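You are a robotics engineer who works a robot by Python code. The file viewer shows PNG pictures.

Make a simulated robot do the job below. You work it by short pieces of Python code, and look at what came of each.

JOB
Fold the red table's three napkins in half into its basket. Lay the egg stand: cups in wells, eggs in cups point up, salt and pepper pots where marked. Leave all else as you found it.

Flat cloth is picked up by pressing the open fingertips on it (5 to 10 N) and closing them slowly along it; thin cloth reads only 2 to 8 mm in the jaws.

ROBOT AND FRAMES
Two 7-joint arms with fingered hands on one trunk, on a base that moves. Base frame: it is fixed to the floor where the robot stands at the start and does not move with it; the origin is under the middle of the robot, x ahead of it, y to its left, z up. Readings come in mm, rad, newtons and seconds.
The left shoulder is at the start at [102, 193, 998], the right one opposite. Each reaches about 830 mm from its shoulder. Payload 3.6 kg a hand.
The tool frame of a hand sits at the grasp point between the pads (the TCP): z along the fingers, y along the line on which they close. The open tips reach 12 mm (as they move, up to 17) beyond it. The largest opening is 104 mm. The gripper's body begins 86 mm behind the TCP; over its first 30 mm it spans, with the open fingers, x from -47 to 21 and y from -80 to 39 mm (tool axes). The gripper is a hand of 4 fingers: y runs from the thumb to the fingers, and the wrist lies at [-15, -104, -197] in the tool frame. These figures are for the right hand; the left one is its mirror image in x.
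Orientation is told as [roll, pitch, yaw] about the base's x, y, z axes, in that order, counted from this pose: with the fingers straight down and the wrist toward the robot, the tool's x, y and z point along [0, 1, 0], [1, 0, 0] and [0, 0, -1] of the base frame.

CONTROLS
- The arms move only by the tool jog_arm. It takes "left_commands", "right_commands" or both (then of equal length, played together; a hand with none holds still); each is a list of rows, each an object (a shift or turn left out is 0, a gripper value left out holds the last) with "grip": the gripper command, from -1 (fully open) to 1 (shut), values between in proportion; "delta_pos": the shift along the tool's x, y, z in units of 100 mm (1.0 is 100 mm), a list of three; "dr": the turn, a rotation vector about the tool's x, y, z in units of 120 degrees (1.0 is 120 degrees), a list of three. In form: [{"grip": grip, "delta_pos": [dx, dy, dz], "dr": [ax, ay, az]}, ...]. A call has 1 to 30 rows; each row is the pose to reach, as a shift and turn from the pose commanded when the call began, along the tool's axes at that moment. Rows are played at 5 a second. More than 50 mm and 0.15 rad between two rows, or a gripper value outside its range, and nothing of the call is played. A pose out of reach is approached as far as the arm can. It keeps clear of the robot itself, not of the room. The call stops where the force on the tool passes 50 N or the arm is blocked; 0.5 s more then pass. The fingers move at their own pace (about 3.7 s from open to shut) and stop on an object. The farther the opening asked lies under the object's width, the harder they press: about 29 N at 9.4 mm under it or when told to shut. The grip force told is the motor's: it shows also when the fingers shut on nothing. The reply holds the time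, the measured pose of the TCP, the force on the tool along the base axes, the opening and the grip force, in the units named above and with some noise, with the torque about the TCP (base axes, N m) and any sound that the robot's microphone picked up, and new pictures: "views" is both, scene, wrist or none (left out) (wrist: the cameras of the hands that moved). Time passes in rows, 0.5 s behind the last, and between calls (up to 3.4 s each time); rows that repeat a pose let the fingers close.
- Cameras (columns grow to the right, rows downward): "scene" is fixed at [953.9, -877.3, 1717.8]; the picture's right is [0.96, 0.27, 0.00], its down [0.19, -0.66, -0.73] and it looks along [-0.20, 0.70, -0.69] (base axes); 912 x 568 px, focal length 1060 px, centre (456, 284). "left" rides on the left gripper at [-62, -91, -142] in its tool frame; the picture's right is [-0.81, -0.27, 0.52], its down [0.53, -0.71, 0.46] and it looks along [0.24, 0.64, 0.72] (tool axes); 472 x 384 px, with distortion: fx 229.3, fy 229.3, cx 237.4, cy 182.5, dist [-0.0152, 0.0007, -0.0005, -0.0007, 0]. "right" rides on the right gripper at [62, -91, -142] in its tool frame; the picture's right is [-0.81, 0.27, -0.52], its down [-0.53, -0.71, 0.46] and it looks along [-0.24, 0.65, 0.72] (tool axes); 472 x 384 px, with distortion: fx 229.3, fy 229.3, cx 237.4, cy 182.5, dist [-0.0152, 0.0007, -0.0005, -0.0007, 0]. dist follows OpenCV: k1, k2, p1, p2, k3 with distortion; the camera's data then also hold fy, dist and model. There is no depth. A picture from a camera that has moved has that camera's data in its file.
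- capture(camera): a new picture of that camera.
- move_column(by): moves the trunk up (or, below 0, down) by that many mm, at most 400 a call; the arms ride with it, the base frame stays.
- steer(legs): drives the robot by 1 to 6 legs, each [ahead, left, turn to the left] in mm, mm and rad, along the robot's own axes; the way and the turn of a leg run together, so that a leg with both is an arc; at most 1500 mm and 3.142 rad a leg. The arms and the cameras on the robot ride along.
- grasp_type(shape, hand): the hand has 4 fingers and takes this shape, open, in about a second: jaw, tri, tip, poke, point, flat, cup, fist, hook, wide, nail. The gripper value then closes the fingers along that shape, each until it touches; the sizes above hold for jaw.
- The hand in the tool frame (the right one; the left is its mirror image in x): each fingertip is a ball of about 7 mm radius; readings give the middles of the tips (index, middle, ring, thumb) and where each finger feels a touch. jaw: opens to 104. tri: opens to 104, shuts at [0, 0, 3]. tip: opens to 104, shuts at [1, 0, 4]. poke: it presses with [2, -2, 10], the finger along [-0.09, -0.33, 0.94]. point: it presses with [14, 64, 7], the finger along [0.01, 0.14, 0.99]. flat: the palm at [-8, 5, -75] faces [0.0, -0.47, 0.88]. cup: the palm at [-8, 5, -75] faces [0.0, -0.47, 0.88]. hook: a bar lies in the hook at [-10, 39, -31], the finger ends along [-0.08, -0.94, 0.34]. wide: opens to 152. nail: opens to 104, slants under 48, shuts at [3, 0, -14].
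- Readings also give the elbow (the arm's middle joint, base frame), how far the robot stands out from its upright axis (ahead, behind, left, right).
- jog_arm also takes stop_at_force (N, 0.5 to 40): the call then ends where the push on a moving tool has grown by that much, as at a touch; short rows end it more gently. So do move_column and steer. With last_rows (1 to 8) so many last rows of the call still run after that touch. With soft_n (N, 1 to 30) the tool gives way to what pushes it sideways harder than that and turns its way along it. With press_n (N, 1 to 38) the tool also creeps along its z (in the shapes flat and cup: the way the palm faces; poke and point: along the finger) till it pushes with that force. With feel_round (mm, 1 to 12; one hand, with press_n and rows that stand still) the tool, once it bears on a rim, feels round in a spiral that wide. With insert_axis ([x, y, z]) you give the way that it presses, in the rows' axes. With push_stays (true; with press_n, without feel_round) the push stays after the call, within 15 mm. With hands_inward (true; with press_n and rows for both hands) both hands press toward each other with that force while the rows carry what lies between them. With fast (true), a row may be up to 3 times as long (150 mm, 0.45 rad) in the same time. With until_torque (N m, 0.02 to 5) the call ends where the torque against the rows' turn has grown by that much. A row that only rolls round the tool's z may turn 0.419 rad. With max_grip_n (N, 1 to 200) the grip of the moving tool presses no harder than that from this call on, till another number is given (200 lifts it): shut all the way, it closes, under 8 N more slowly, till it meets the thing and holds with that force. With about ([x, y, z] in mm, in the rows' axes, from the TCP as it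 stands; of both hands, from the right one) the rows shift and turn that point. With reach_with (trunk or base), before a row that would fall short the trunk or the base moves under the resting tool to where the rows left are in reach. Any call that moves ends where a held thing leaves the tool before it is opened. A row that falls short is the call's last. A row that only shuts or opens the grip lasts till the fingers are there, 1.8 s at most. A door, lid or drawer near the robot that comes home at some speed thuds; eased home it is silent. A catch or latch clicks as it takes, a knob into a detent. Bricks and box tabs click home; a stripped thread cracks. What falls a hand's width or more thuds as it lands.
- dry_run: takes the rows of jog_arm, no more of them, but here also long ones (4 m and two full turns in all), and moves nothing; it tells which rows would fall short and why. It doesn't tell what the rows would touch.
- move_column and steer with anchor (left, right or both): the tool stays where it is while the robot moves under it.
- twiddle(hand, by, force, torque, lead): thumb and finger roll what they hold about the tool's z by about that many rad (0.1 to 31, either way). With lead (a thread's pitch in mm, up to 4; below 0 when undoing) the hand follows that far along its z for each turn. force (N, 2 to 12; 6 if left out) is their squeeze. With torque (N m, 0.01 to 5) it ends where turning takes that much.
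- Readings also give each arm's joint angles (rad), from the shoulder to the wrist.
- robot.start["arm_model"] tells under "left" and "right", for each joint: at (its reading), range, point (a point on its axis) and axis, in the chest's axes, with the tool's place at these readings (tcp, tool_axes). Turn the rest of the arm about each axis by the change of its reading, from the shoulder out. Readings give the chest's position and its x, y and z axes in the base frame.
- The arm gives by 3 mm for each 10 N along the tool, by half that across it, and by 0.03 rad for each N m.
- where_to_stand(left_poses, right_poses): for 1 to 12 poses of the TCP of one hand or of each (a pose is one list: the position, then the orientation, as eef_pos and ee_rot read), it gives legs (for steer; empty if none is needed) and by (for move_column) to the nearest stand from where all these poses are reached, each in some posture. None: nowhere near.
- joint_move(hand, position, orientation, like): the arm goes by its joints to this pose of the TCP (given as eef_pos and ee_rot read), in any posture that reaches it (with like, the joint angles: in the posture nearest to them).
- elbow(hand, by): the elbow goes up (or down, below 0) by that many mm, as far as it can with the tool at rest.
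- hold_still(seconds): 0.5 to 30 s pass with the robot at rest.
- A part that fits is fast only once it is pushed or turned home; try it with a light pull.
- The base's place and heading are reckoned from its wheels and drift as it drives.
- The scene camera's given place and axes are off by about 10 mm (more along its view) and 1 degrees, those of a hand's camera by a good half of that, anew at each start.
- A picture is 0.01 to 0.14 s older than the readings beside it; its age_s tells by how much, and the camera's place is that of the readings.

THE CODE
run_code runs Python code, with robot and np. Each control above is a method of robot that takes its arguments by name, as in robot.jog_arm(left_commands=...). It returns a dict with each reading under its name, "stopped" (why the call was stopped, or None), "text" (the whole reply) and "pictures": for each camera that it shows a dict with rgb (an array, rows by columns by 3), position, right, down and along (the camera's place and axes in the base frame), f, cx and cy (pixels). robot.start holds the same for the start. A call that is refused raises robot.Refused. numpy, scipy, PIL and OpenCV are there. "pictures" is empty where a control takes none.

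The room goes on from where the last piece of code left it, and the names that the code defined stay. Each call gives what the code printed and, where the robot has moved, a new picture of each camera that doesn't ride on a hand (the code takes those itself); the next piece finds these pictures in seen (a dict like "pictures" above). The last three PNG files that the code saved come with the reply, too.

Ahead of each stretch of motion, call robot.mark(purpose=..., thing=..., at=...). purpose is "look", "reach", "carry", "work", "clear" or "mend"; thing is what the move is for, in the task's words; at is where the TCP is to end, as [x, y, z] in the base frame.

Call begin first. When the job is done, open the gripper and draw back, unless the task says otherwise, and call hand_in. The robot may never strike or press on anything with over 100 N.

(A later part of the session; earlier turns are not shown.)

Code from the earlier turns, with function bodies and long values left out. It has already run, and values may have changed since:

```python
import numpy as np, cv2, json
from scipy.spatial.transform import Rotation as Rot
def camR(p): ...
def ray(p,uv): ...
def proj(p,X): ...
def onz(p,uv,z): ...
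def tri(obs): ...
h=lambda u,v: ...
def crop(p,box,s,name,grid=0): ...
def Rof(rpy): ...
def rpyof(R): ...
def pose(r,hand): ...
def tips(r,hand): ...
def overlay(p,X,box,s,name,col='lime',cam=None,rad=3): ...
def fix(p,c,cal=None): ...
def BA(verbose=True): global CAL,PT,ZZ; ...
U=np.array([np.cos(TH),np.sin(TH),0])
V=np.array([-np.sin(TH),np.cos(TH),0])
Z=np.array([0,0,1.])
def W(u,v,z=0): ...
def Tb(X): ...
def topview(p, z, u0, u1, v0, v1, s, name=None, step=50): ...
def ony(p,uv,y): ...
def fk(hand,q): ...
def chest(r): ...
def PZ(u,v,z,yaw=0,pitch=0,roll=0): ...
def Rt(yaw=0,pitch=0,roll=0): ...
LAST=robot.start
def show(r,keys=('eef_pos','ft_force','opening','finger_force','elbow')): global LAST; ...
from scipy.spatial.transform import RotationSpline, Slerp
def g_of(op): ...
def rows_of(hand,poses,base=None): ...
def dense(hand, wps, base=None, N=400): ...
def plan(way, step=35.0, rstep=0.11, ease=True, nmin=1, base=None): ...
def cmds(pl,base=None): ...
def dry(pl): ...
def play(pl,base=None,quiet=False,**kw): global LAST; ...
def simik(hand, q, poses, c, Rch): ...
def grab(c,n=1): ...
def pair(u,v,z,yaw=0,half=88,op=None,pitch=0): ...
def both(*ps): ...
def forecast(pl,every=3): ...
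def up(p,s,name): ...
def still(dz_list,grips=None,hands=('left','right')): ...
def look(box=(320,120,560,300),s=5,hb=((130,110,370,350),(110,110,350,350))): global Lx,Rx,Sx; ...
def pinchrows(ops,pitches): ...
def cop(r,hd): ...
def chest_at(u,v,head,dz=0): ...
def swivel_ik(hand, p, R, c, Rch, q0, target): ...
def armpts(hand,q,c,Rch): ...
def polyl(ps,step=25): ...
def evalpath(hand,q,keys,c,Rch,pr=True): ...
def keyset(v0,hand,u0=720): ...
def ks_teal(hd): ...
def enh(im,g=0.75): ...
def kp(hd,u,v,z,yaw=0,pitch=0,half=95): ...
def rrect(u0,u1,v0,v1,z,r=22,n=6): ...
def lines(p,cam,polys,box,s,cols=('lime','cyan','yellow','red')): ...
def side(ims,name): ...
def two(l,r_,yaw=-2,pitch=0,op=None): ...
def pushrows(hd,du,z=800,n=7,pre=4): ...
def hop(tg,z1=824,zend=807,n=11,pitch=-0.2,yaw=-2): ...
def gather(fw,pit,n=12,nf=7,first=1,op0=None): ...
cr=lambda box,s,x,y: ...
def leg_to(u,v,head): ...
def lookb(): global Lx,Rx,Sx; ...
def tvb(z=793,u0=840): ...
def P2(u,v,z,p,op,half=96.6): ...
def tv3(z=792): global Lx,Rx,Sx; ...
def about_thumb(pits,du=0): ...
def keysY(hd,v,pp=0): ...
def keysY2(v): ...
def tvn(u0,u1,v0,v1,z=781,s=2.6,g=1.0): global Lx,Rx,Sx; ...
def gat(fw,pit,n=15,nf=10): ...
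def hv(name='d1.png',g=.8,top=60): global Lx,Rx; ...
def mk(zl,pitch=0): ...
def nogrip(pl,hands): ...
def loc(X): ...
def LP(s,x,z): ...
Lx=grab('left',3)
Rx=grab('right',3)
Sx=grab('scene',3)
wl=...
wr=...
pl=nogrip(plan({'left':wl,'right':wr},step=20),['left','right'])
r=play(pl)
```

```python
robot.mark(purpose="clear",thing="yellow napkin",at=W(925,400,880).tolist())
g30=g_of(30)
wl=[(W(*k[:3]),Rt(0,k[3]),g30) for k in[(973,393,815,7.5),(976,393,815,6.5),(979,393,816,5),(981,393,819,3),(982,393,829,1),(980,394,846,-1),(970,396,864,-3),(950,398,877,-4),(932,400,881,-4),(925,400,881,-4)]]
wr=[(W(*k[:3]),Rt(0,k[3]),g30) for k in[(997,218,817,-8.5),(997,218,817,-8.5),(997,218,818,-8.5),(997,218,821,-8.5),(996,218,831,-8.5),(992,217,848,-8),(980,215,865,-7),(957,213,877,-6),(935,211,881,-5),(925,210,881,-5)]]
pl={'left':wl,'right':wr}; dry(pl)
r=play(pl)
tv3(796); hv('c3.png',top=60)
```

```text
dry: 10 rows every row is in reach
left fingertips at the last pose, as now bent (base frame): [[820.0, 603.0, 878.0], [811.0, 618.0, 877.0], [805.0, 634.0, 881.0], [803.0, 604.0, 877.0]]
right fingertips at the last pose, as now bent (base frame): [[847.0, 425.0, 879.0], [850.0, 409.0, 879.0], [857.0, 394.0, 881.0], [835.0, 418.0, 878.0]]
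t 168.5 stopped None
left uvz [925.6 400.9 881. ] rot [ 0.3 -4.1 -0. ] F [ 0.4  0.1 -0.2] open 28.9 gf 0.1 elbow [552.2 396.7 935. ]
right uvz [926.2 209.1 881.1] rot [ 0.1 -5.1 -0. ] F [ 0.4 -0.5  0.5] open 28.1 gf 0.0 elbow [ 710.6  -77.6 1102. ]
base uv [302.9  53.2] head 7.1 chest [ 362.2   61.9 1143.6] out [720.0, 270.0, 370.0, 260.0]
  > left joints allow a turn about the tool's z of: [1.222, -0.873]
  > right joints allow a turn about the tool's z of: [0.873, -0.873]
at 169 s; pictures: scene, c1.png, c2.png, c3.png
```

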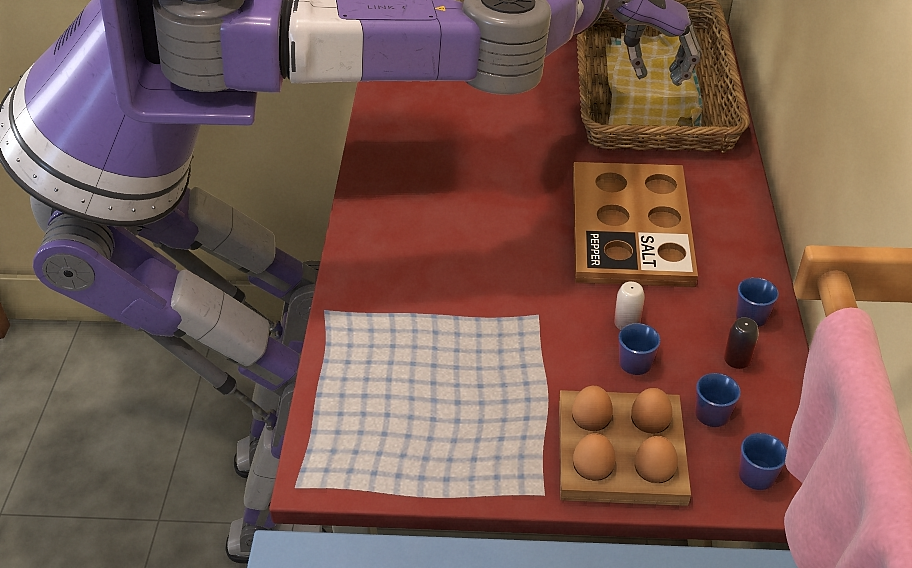

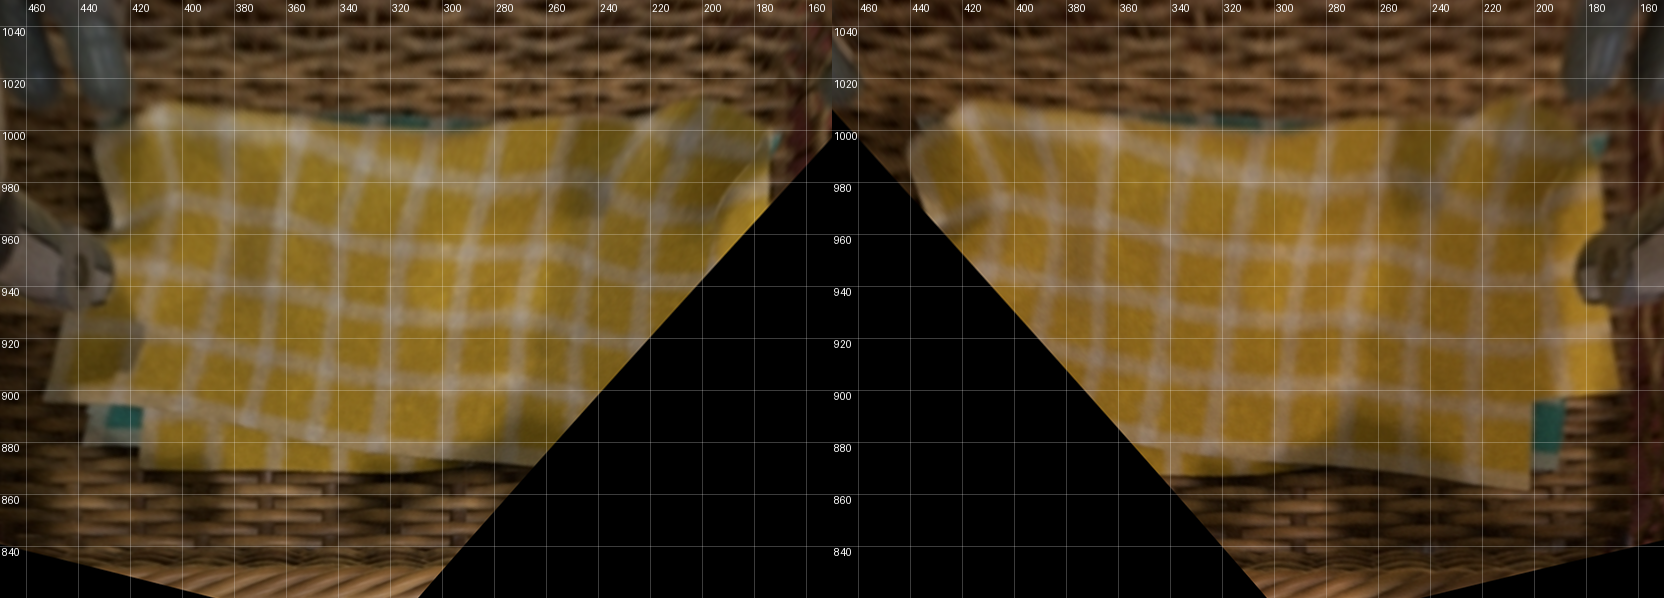

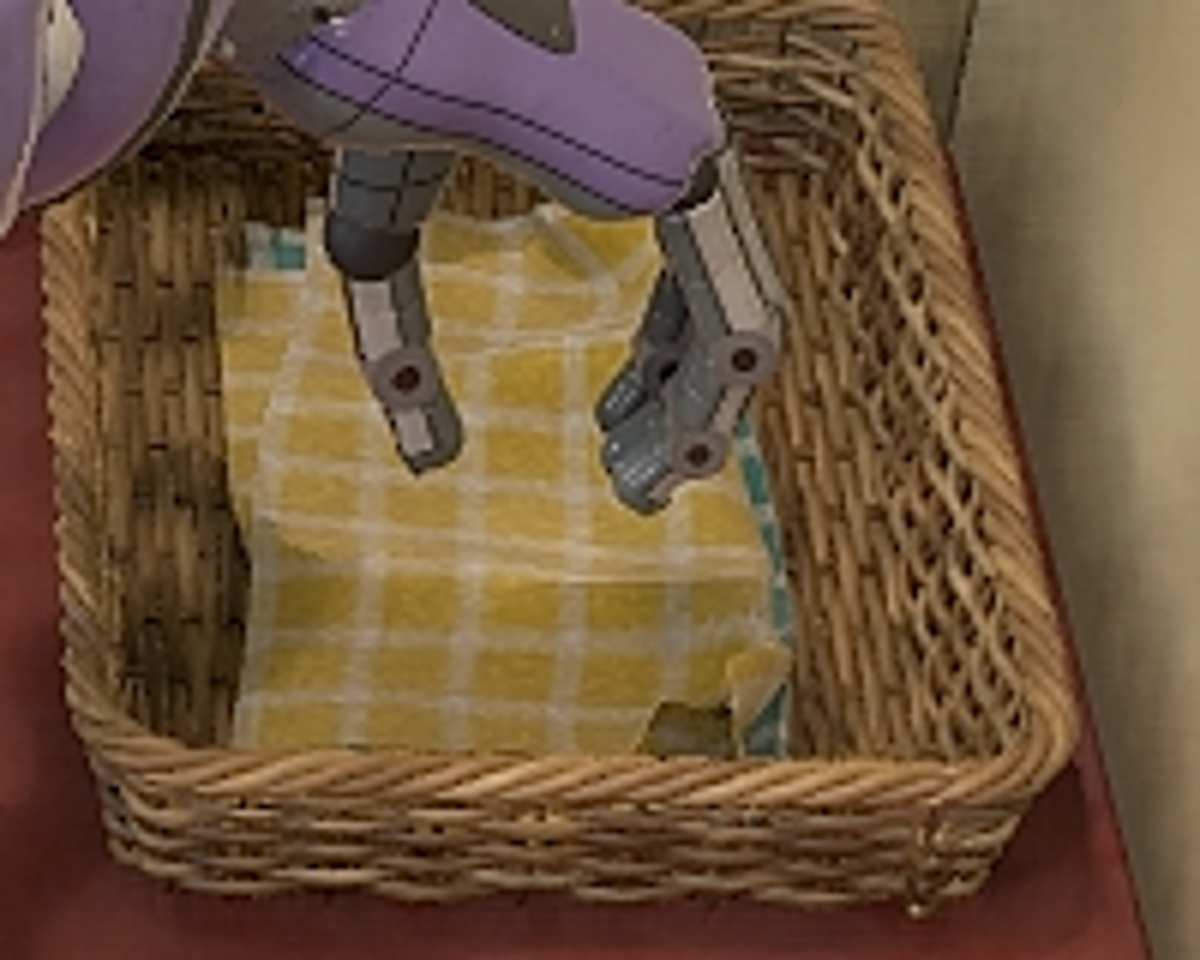

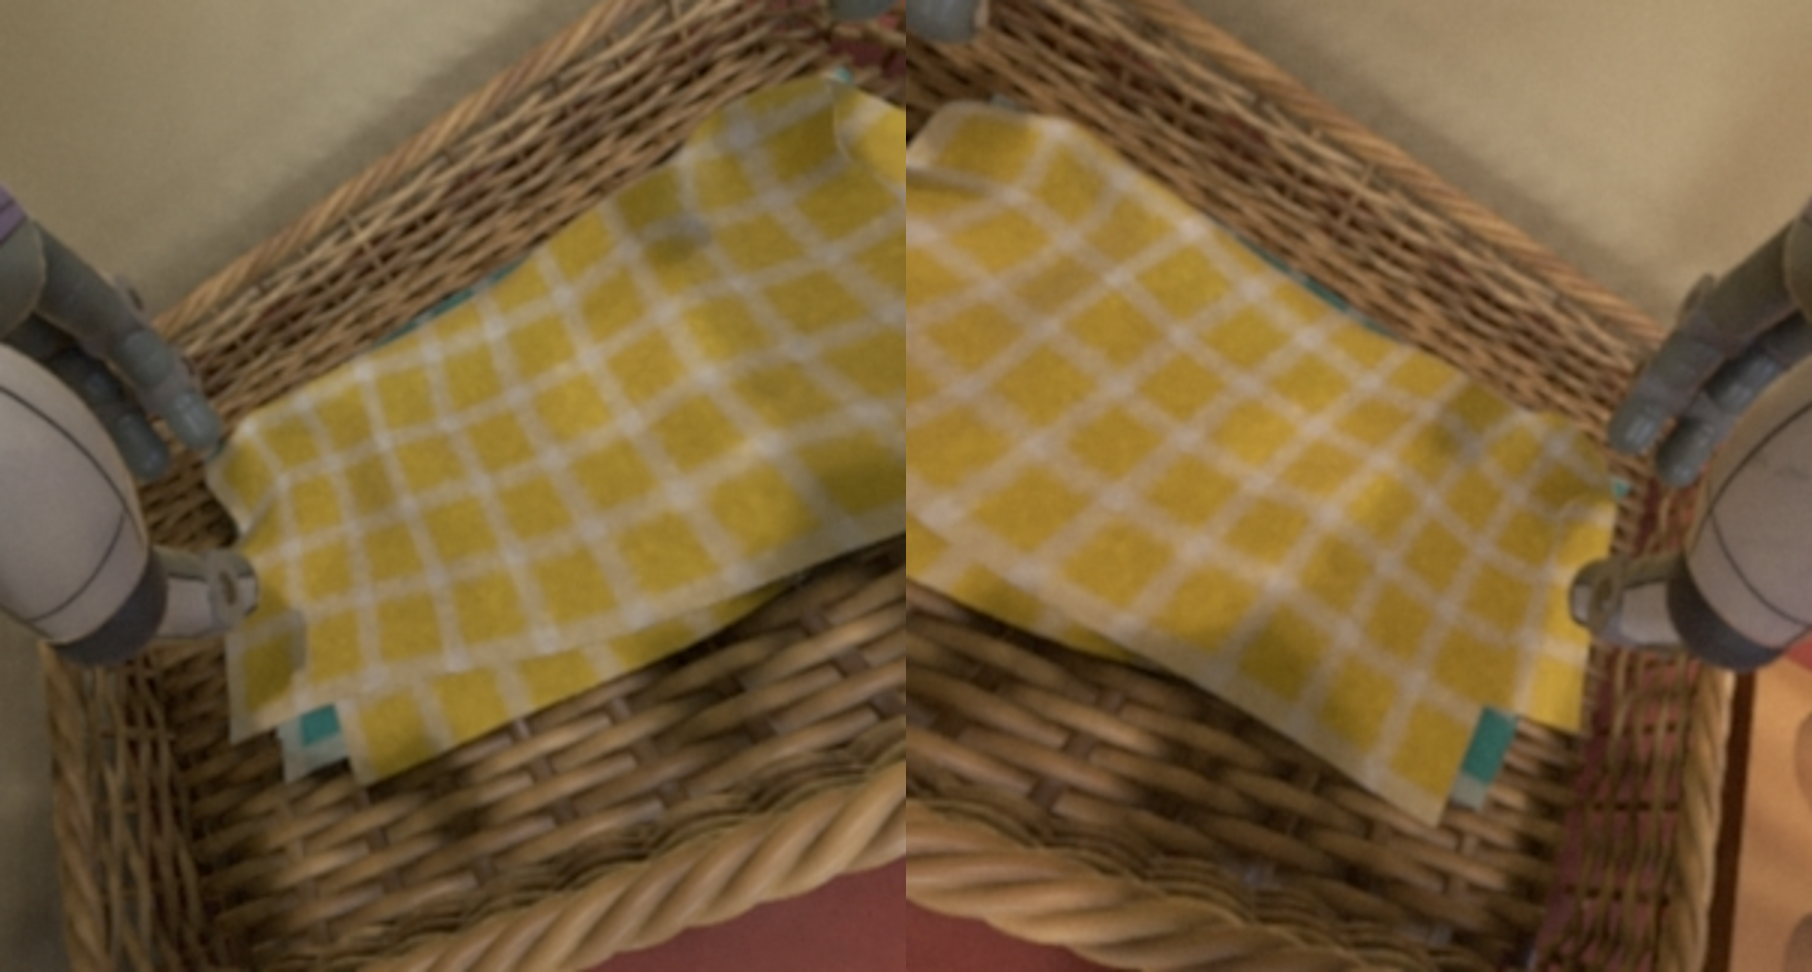

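```python
def tipsL(op,hd='left'):
    y=op/2+7.3; s=1 if hd=='left' else -1
    return np.array([[-6*s,y,4],[11*s,y,4],[28*s,y,0],[0,-y,2.4]])
print(Tb(Rt(0,0,10)[:,2]))
RL=Rt(-6,-9,16); 
if Tb(RL[:,2])[1]<0: RL=Rt(-6,-9,-16)
print('tool z',Tb(RL[:,2]))
tl=tipsL(50)
def TL_(u,v,z): return W(u,v,z)-RL@tl[3]
for q in[(901,446,796.5),(872,429,796.5)]:
    p=TL_(*q); print('TCP',Tb(p).round(),'tips',Tb(p+tl@RL.T).round().tolist(),'wrist',Tb(p+RL@[15,-104,-197]).round(),'cam',Tb(p+RL@[-62,-91,-142]).round(),'knuckle ring',Tb(p+RL@[38,55,-45]).round(),'thumbkn',Tb(p+RL@[0,-55,-50]).round(),'body',Tb(p+RL@[47,39,-86]).round(),Tb(p+RL@[47,-80,-116]).round())
RR=Rt(0,1.2); tr=tipsL(80,'right')
def TR_(u,v,z): return W(u,v,z)-RR@np.array([0,tr[0,1],4])
print(Tb(TR_(968,224,802)),Tb(TR_(1008,219,802)))
pl=plan({'left':[(TL_(900,436,850),RL,g_of(50)),(TL_(901,446,812),RL,g_of(50)),(TL_(901,446,800),RL,g_of(50))],
         'right':[(TR_(968,220,850),Rt(0,-1),g_of(80)),(TR_(968,224,815),RR,g_of(80)),(TR_(968,224,802),RR,g_of(80))]},step=18)
dry(pl); forecast(pl)
ext={'left':pl['left']+[(TL_(872,429,797),RL,None)],'right':pl['right']+[(TR_(1008,219,802),RR,None)]}; dry(ext); forecast(ext,20)
```

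```text
[ 0.   0.2 -1. ]
tool z [ 0.2  0.3 -0.9]
TCP [932. 442. 804.] tips [[964.0, 434.0, 803.0], [965.0, 450.0, 808.0], [966.0, 466.0, 817.0], [901.0, 446.0, 796.0]] wrist [796. 416. 979.] cam [814. 355. 908.] knuckle ring [980. 461. 866.] thumbkn [869. 435. 843.] body [958. 461. 904.] [836. 465. 914.]
TCP [903. 425. 804.] tips [[935.0, 417.0, 803.0], [936.0, 433.0, 808.0], [937.0, 449.0, 817.0], [872.0, 429.0, 796.0]] wrist [767. 399. 979.] cam [785. 338. 908.] knuckle ring [951. 444. 866.] thumbkn [840. 418. 843.] body [929. 444. 904.] [807. 448. 914.]
[920.8 224.  807. ] [960.8 219.  807. ]
dry: 8 rows every row is in reach
left fingertips at the last pose, as now bent (base frame): [[826.0, 645.0, 805.0], [823.0, 662.0, 809.0], [821.0, 677.0, 818.0], [781.0, 645.0, 800.0]]
right fingertips at the last pose, as now bent (base frame): [[862.0, 445.0, 803.0], [866.0, 428.0, 803.0], [871.0, 412.0, 807.0], [819.0, 428.0, 805.0]]
left elbow [[549, 399, 933], [527, 408, 920], [516, 405, 910], [516, 404, 909]] err 0.2 q [1.1, 0.44, -0.21, 1.43, 0.35, -1.09, -0.16]
right elbow [[710, -76, 1101], [705, -60, 1087], [699, -48, 1067], [698, -47, 1064]] err 0.2 q [1.89, -0.05, -1.67, 1.03, -2.34, 1.22, -1.74]
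dry: 9 rows every row is in reach
left fingertips at the last pose, as now bent (base frame): [[802.0, 622.0, 802.0], [799.0, 638.0, 806.0], [796.0, 653.0, 815.0], [756.0, 621.0, 797.0]]
right fingertips at the last pose, as now bent (base frame): [[902.0, 449.0, 803.0], [906.0, 433.0, 803.0], [911.0, 416.0, 807.0], [859.0, 433.0, 805.0]]
left elbow [[549, 399, 933], [490, 405, 893]] err 0.2 q [1.0, 0.45, -0.19, 1.59, 0.32, -1.14, -0.1]
right elbow [[710, -76, 1101], [690, -23, 1064]] err 0.2 q [1.89, -0.13, -1.65, 0.76, -2.28, 1.1, -1.91]
at 169 s; pictures: scene
```

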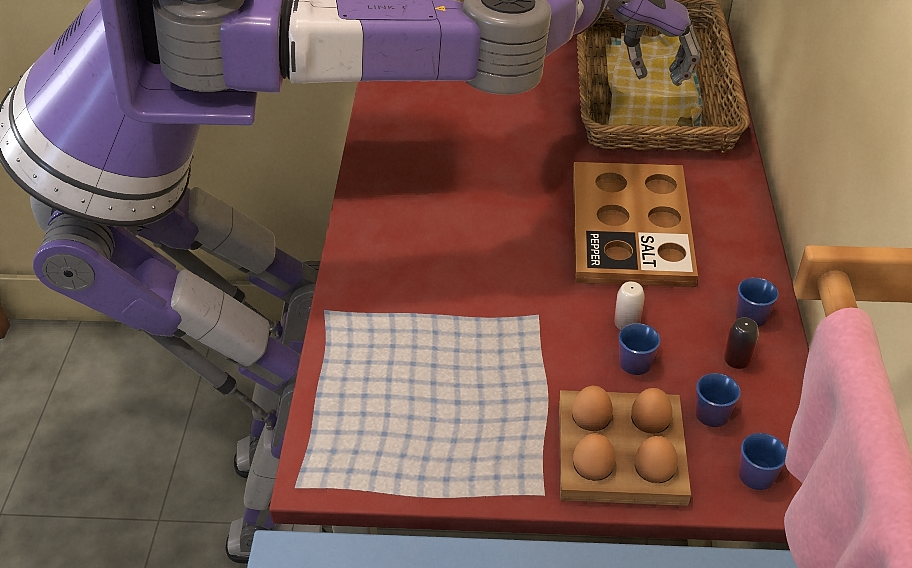

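```python
RL=Rt(-6,-11,16)
robot.mark(purpose="mend",thing="yellow napkin",at=TL_(905,449,797).tolist())
pl=plan({'left':[(TL_(903,440,850),RL,g_of(50)),(TL_(905,449,814),RL,g_of(50)),(TL_(905,449,801),RL,g_of(50))],
         'right':[(TR_(968,220,850),Rt(0,-1),g_of(80)),(TR_(968,224,816),RR,g_of(80)),(TR_(968,224,802.5),RR,g_of(80))]},step=17)
r=play(pl,quiet=True)
if not r['stopped']:
    r=play({'left':[(TL_(905,449,797),RL,None)]*4},press_n=5)
    for hd in('left','right'): print(hd,Tb(tips(r,hd)).round(1).tolist())
tv3(796); hv('c3.png',top=60)
```

```text
t 171.5 stopped None
left uvz [936.5 445.4 806.3] rot [ 15.3 -11.6  -4.2] F [-1.2 -0.5  5. ] open 50.0 gf 0.1 elbow [513.9 403.9 907. ]
right uvz [919.7 224.3 808. ] rot [-0.2  1.2  0. ] F [ 0.6 -0.4  0.4] open 82.6 gf 0.2 elbow [ 697.7  -45.6 1066. ]
base uv [302.9  53.2] head 7.1 chest [ 361.7   61.7 1143.6] out [740.0, 270.0, 390.0, 260.0]
  > left_touch: [-, -, -, [-3.5, -36.8, 11.7]]
  > left joints allow a turn about the tool's z of: [1.222, -0.698]
left [[967.8, 438.2, 807.2], [969.1, 454.3, 812.2], [970.1, 468.8, 819.9], [904.2, 450.2, 797.6]]
right [[966.3, 230.1, 802.6], [966.7, 213.7, 803.4], [966.4, 196.4, 806.2], [871.4, 224.2, 806.3]]
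at 172 s; pictures: scene, c1.png, c2.png, c3.png
```

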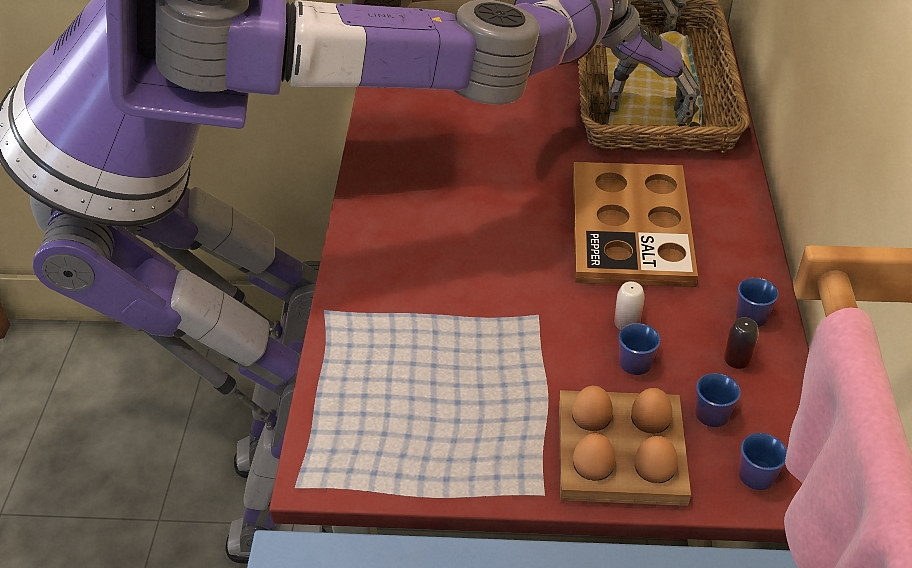

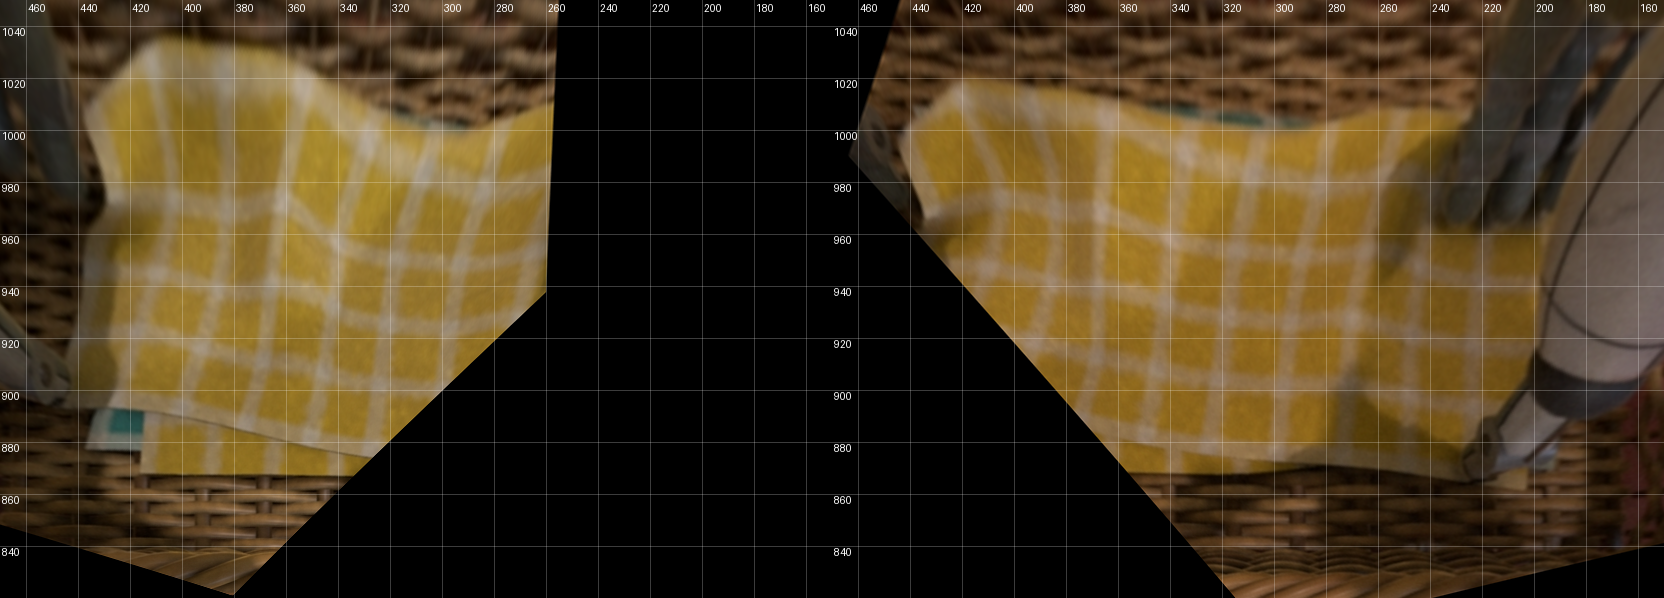

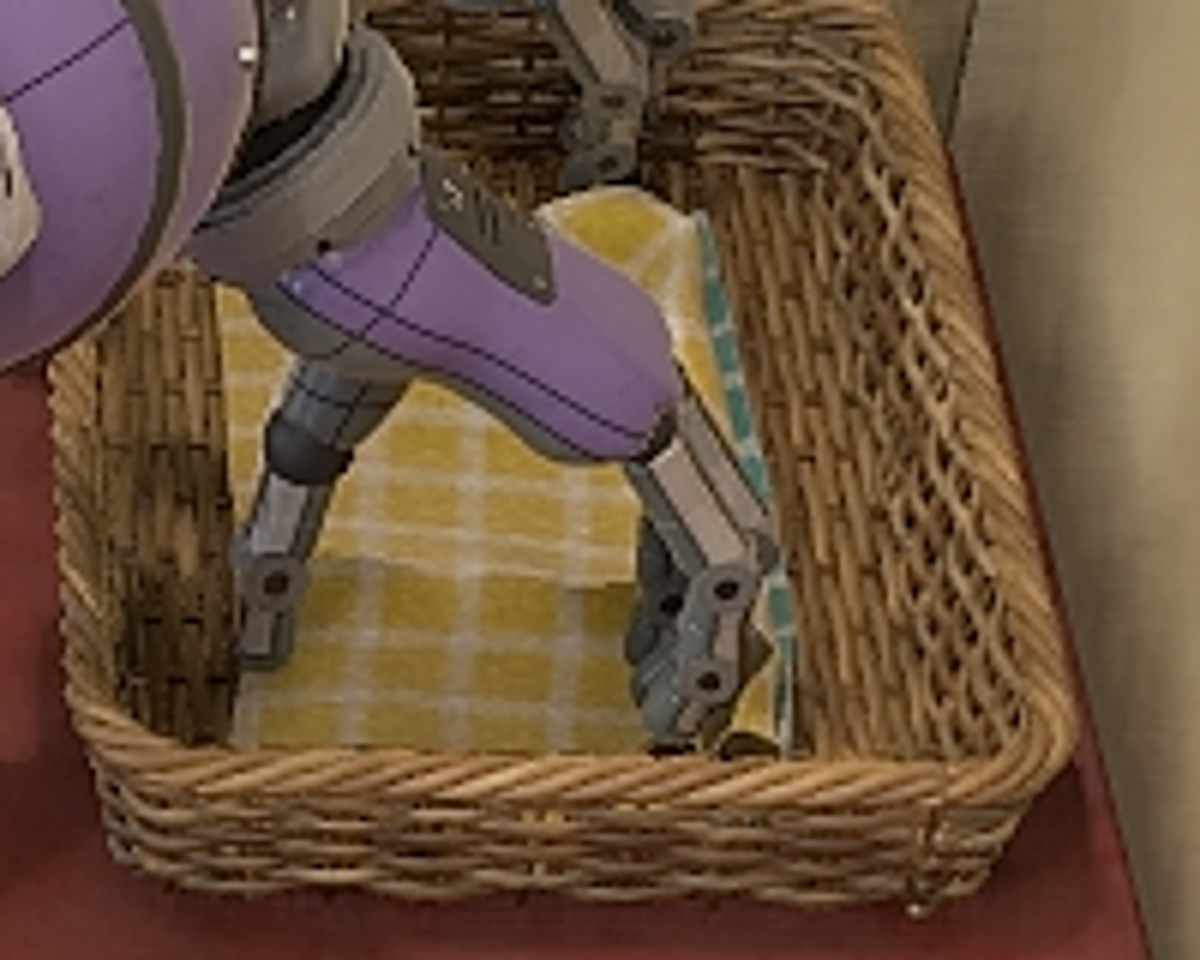

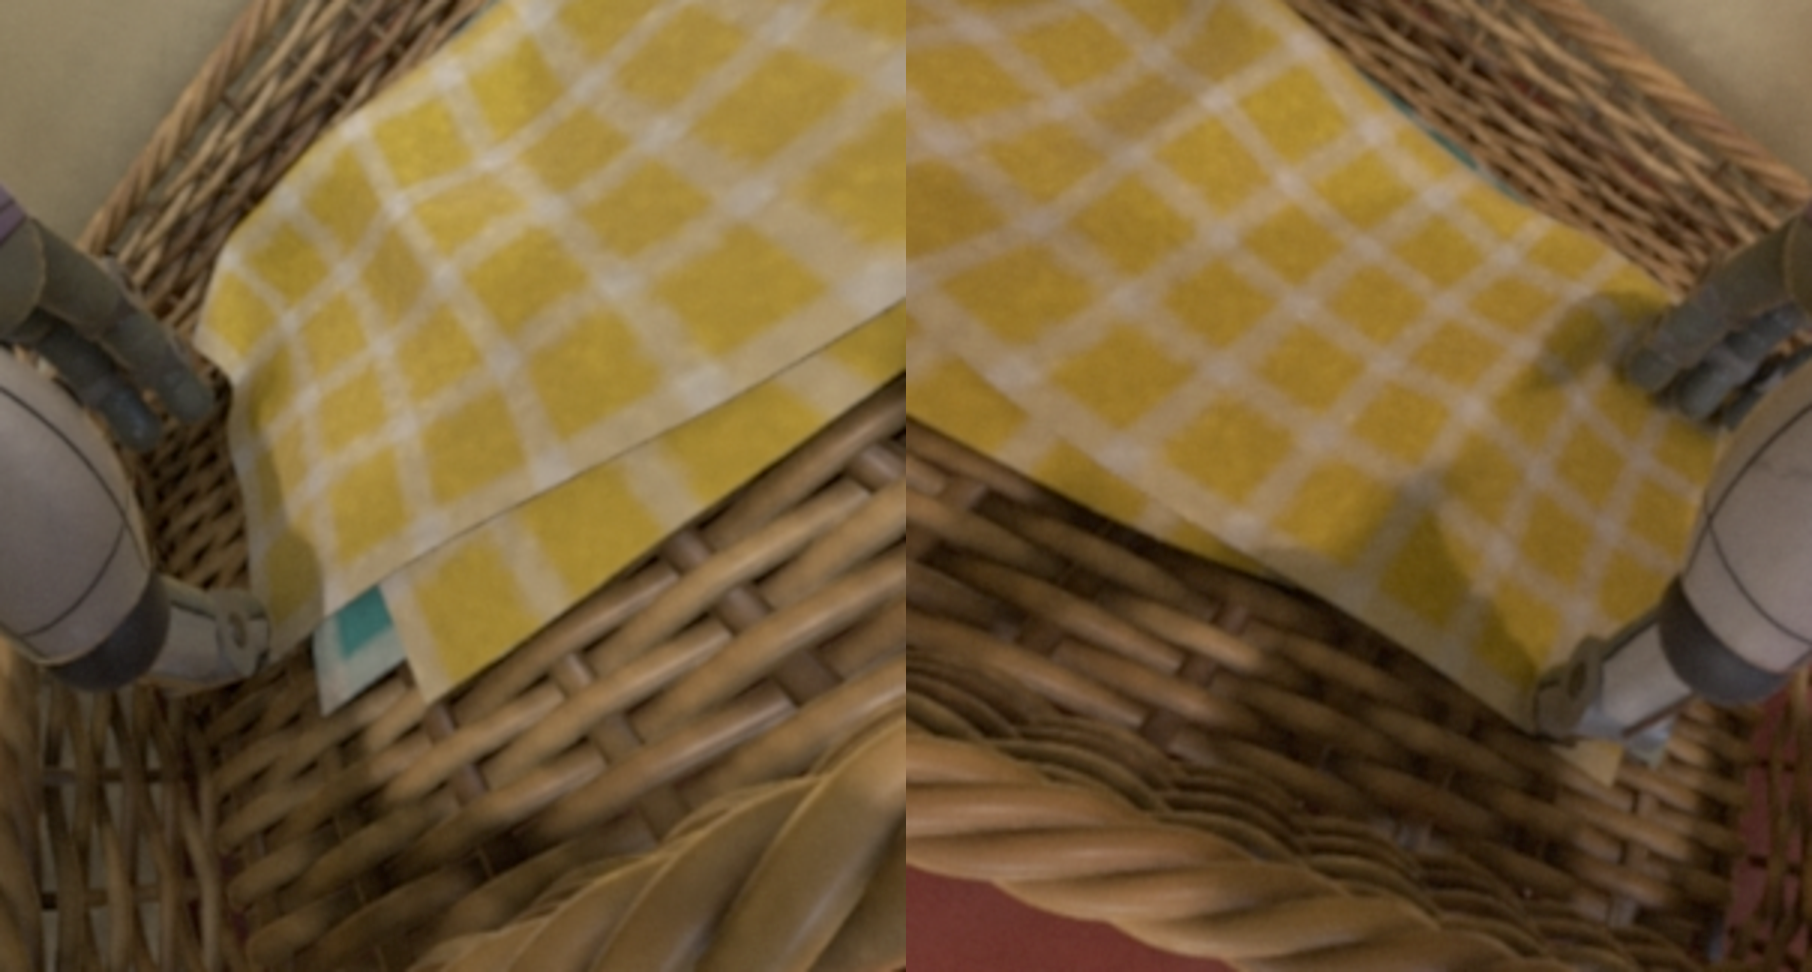

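```python
pL,RL_=pose(LAST,'left'); pR,RR_=pose(LAST,'right'); S_=np.linspace(0,1,10)[1:]
pl={'left':[(pL+U*(-29*s)+V*(-18*s),RL_,None) for s in S_],'right':[(pR+U*(40*s)+V*(-4*s)-Z*0.7*min(1,3*s),RR_,None) for s in S_]}
robot.mark(purpose="mend",thing="yellow napkin",at=pl['left'][-1][0].tolist())
r=play(pl)
for hd in('left','right'): print(hd,Tb(tips(r,hd)).round(1).tolist())
tv3(796); hv('c3.png',top=60)
```

```text
t 173.7 stopped None
left uvz [908.3 428.1 806.9] rot [ 15.3 -11.9  -4.3] F [1.4 0.8 4.9] open 50.5 gf 0.1 elbow [488.4 404.9 892. ]
right uvz [959.6 220.2 806.9] rot [-0.2  1.3  0. ] F [ 0.7 -0.6  0.9] open 82.6 gf 0.2 elbow [ 689.5  -20.  1065. ]
base uv [302.9  53.2] head 7.1 chest [ 361.8   61.8 1143.6] out [740.0, 270.0, 390.0, 260.0]
  > left_touch: [-, -, -, [-4.3, -37.1, 12.2]]
  > left joints allow a turn about the tool's z of: [1.745, -1.047]
  > right joints allow a turn about the tool's z of: [0.349, -0.698]
left [[939.5, 420.8, 807.9], [940.9, 436.9, 812.9], [941.9, 451.4, 820.7], [876.1, 432.5, 797.9]]
right [[1006.2, 226.0, 801.4], [1006.7, 209.6, 802.2], [1006.3, 192.3, 805.0], [911.4, 220.2, 805.3]]
at 174 s; pictures: scene, c1.png, c2.png, c3.png
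```

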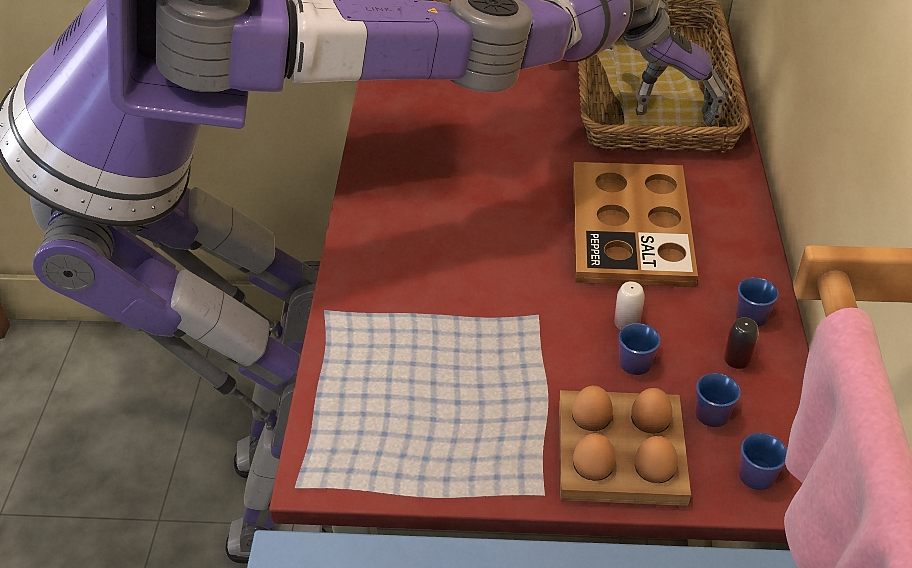

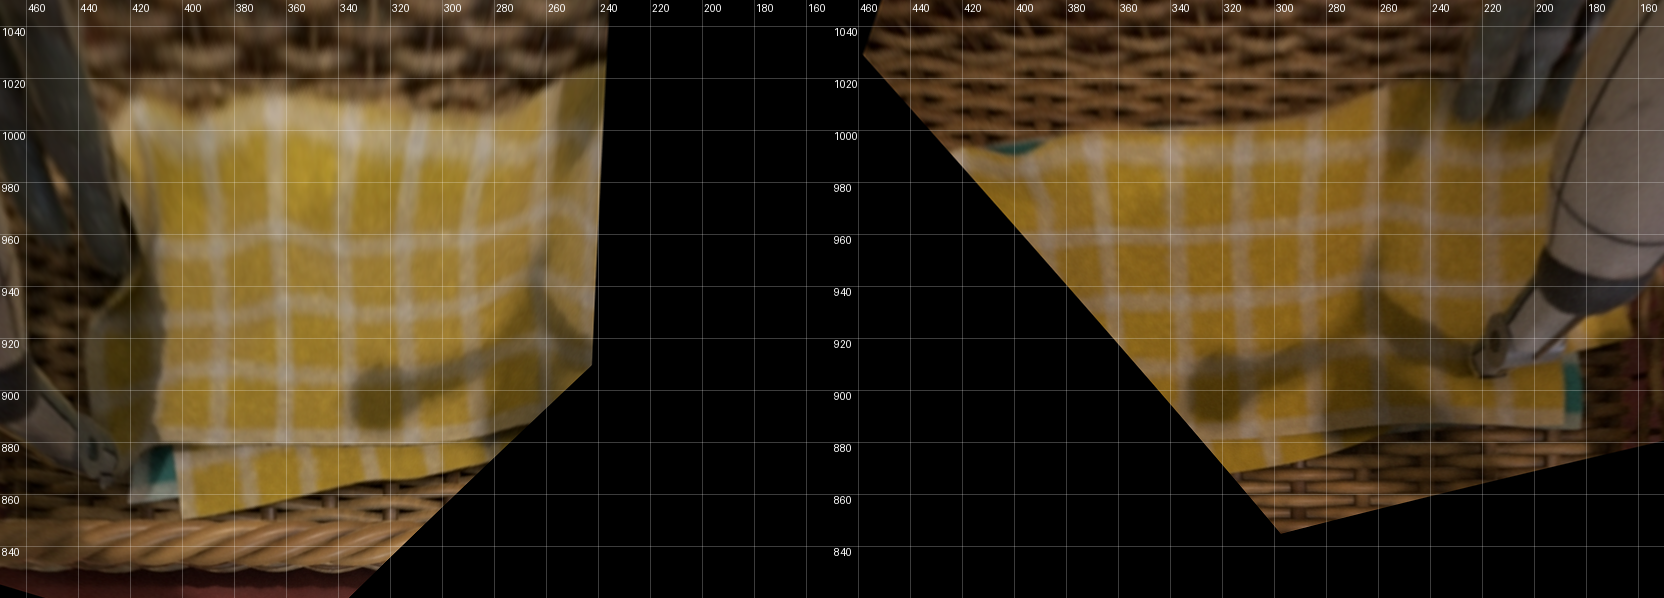

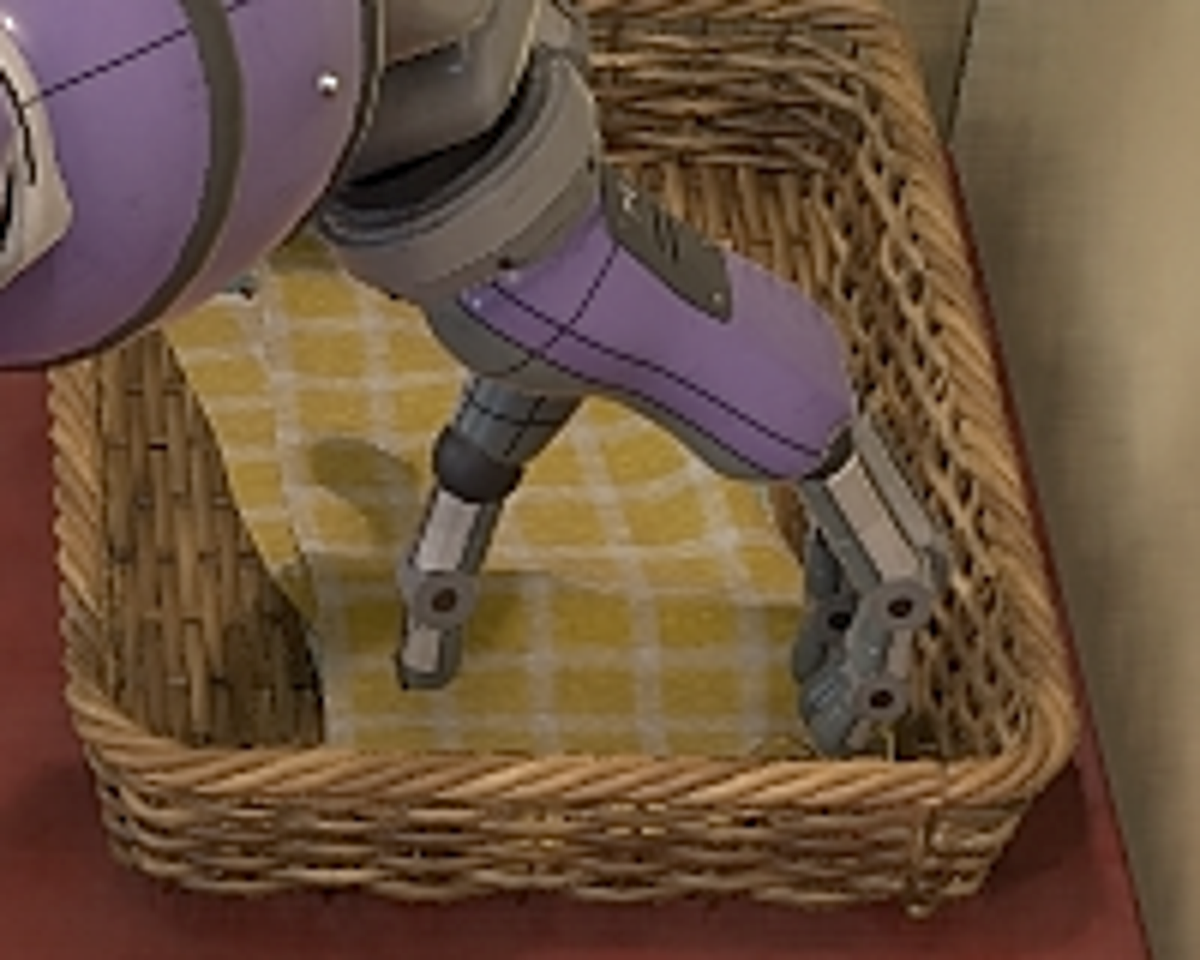

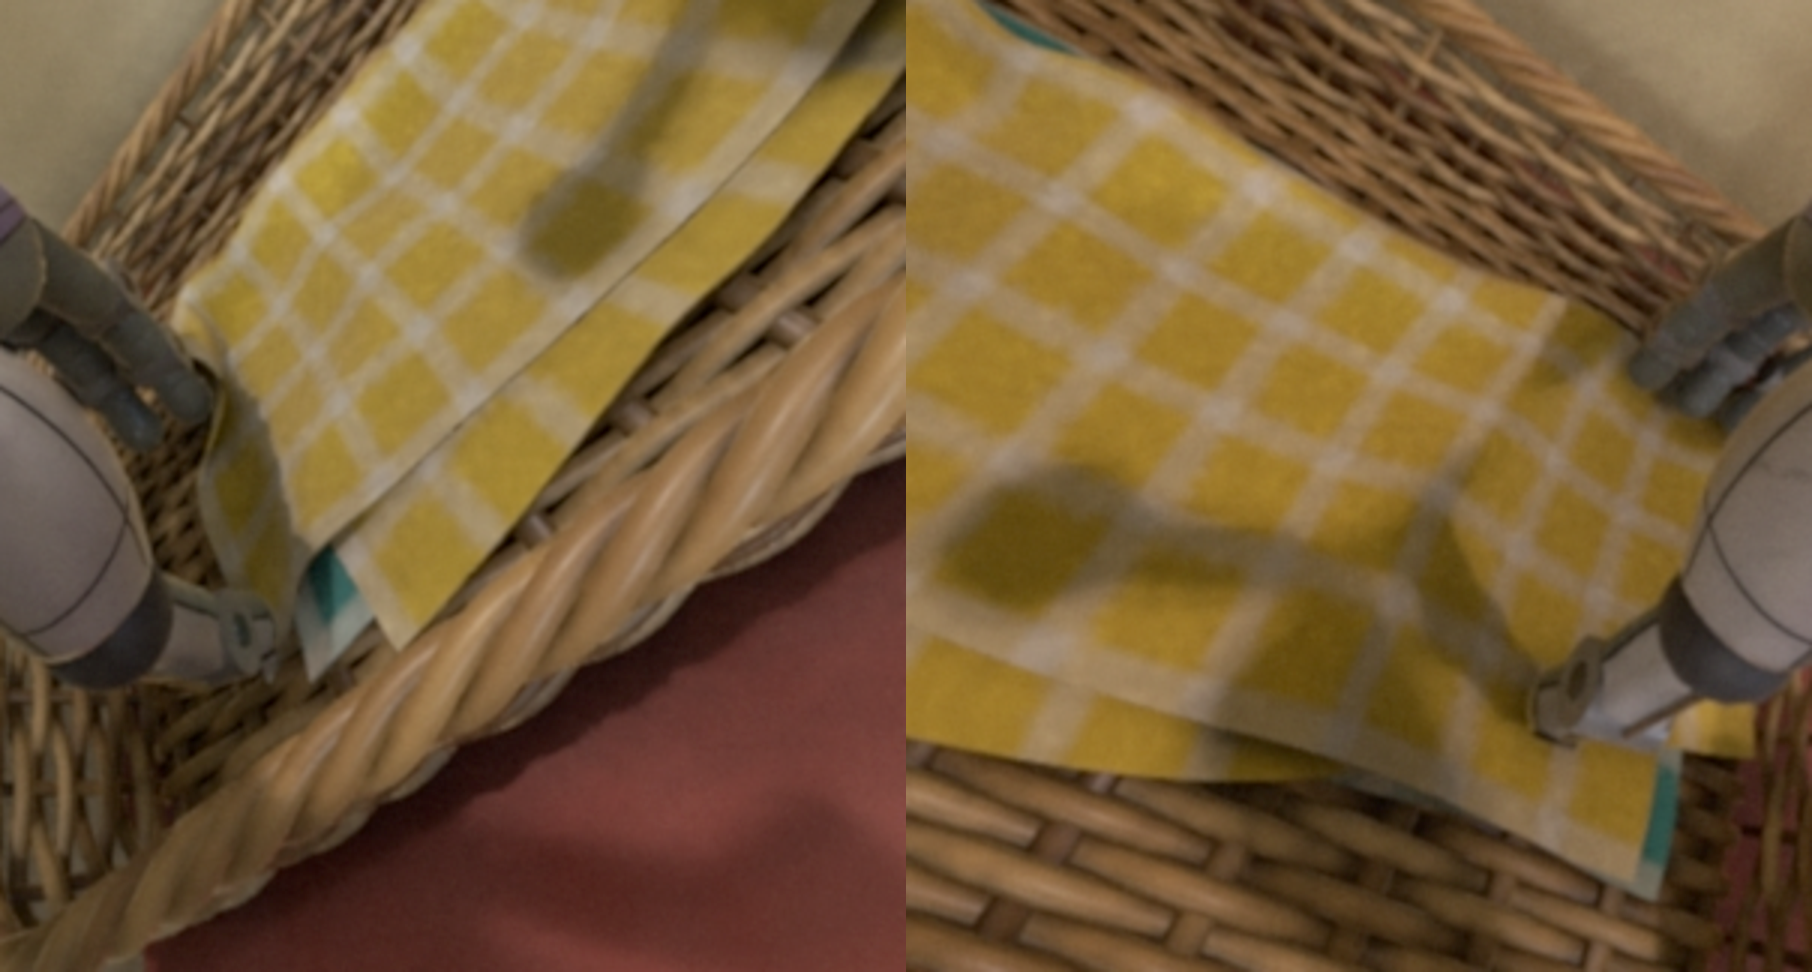

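```python
from scipy.optimize import least_squares
def solve2(Pt,Pi,roll,hd='right'):
    Pt=W(*Pt);Pi=W(*Pi)
    def f(x):
        t=tipsL(x[2],hd); return Rt(x[0],x[1],roll)@(t[0]-t[3])-(Pi-Pt)
    x=least_squares(f,[20,0,60]).x; R=Rt(x[0],x[1],roll); return Pt-R@tipsL(x[2],hd)[3],R,x
for Pt,Pi in[((929,167,797),(992,216,800.3)),((892,172,797),(994,214,800.3))]:
    p,R,x=solve2(Pt,Pi,-10); t=tipsL(x[2],'right')
    print(x.round(1),'TCP',Tb(p).round(),'tips',Tb(p+t@R.T).round().tolist(),'wrist',Tb(p+R@[-15,-104,-197]).round(),'cam',Tb(p+R@[62,-91,-142]).round(),'thumb link',Tb(p+R@[-10,t[3,1]-18,-38]).round(),'ringkn',Tb(p+R@[-38,t[0,1]+25,-38]).round())
topview(fix(Rx,'right'),792,860,1000,140,260,6,'d1.png',10)
print('left cam',Tb(Lx['position']))
```

```text
[33.8 -4.3 65. ] TCP [962. 189. 802.] tips [[992.0, 216.0, 800.0], [1001.0, 202.0, 803.0], [1010.0, 188.0, 810.0], [929.0, 167.0, 797.0]] wrist [853. 140. 991.] cam [831. 205. 924.] thumb link [913. 153. 837.] ringkn [1030.  198.  851.]
[19.5 -3.1 95.6] TCP [944. 191. 802.] tips [[994.0, 214.0, 800.0], [999.0, 198.0, 803.0], [1004.0, 183.0, 810.0], [892.0, 172.0, 797.0]] wrist [829. 171. 993.] cam [823. 239. 926.] thumb link [874. 163. 837.] ringkn [1027.  187.  851.]
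left cam [787.2 340.  906.8]
at 174 s; pictures: d1.png
```

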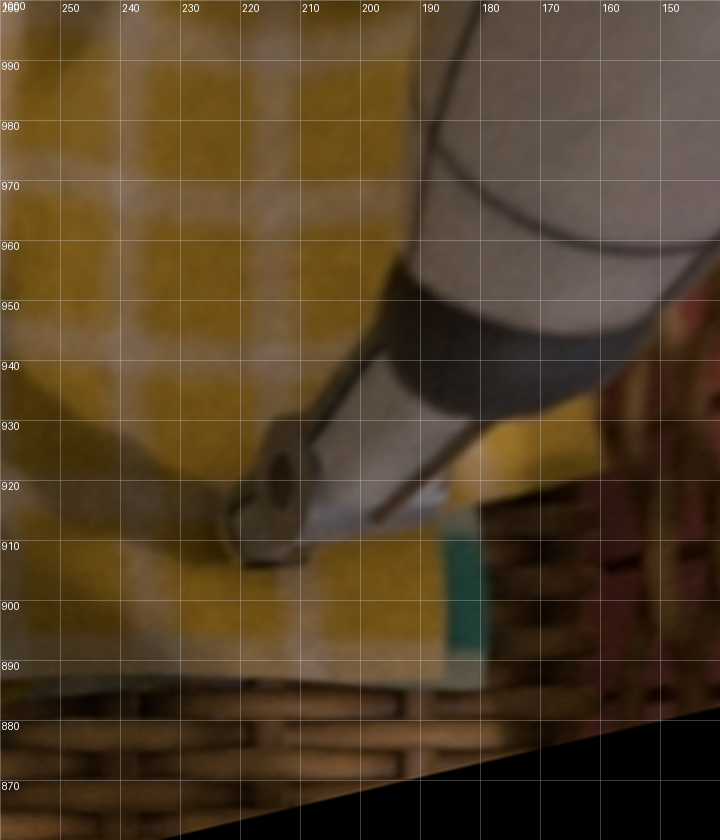

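```python
p1,R1,x1=solve2((930,173,797.3),(992,218,800.3),-8); print(x1)
pR,RR_=pose(LAST,'right'); g1=g_of(x1[2]); sl=Slerp([0,1],Rot.from_matrix([RR_,R1]))
pl=plan({'right':[(pR+Z*24-U*2,RR_,None),((pR+p1)/2+Z*30,sl(.55).as_matrix(),g1),(p1+Z*22,R1,g1),(p1+Z*3.5,R1,g1)]},step=16,rstep=.12)
dry(pl)
robot.mark(purpose="mend",thing="yellow napkin",at=p1.tolist())
r=play(pl,quiet=True)
if not r['stopped']:
    r=play({'right':[(p1,R1,None)]*4},press_n=6)
    print(Tb(tips(r,'right')).round(1).tolist(),r['right_wrist_torque'])
tv3(794); hv('c3.png',top=60)
```

```text
[31.7 -4.1 61.8]
dry: 10 rows every row is in reach
right fingertips at the last pose, as now bent (base frame): [[920.0, 451.0, 804.0], [932.0, 439.0, 807.0], [943.0, 427.0, 812.0], [857.0, 379.0, 799.0]]
t 177.8 stopped None
left uvz [907.4 427.7 807.1] rot [ 15.3 -11.7  -4.3] F [-0.5 -0.4  5.3] open 49.7 gf 0.1 elbow [488.2 403.9 892. ]
right uvz [962.2 193.4 802.1] rot [-6.5 -5.5 31.5] F [0.4 0.5 5.6] open 62.1 gf 0.0 elbow [ 706.9  -93.1 1067. ]
base uv [302.9  53.2] head 7.1 chest [ 361.3   61.6 1143.7] out [740.0, 270.0, 390.0, 270.0]
  > left_touch: [-, -, -, [-3.8, -36.7, 12.0]]
  > right_touch: [-, -, -, [3.7, -43.1, 11.8]]
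  > right joints allow a turn about the tool's z of: [1.047, -0.349]
[[992.0, 218.2, 799.8], [1000.5, 203.6, 801.7], [1009.9, 189.5, 806.8], [930.8, 172.7, 797.3]] [-0.16, 0.16, 0.01]
at 178 s; pictures: scene, c1.png, c2.png, c3.png
```

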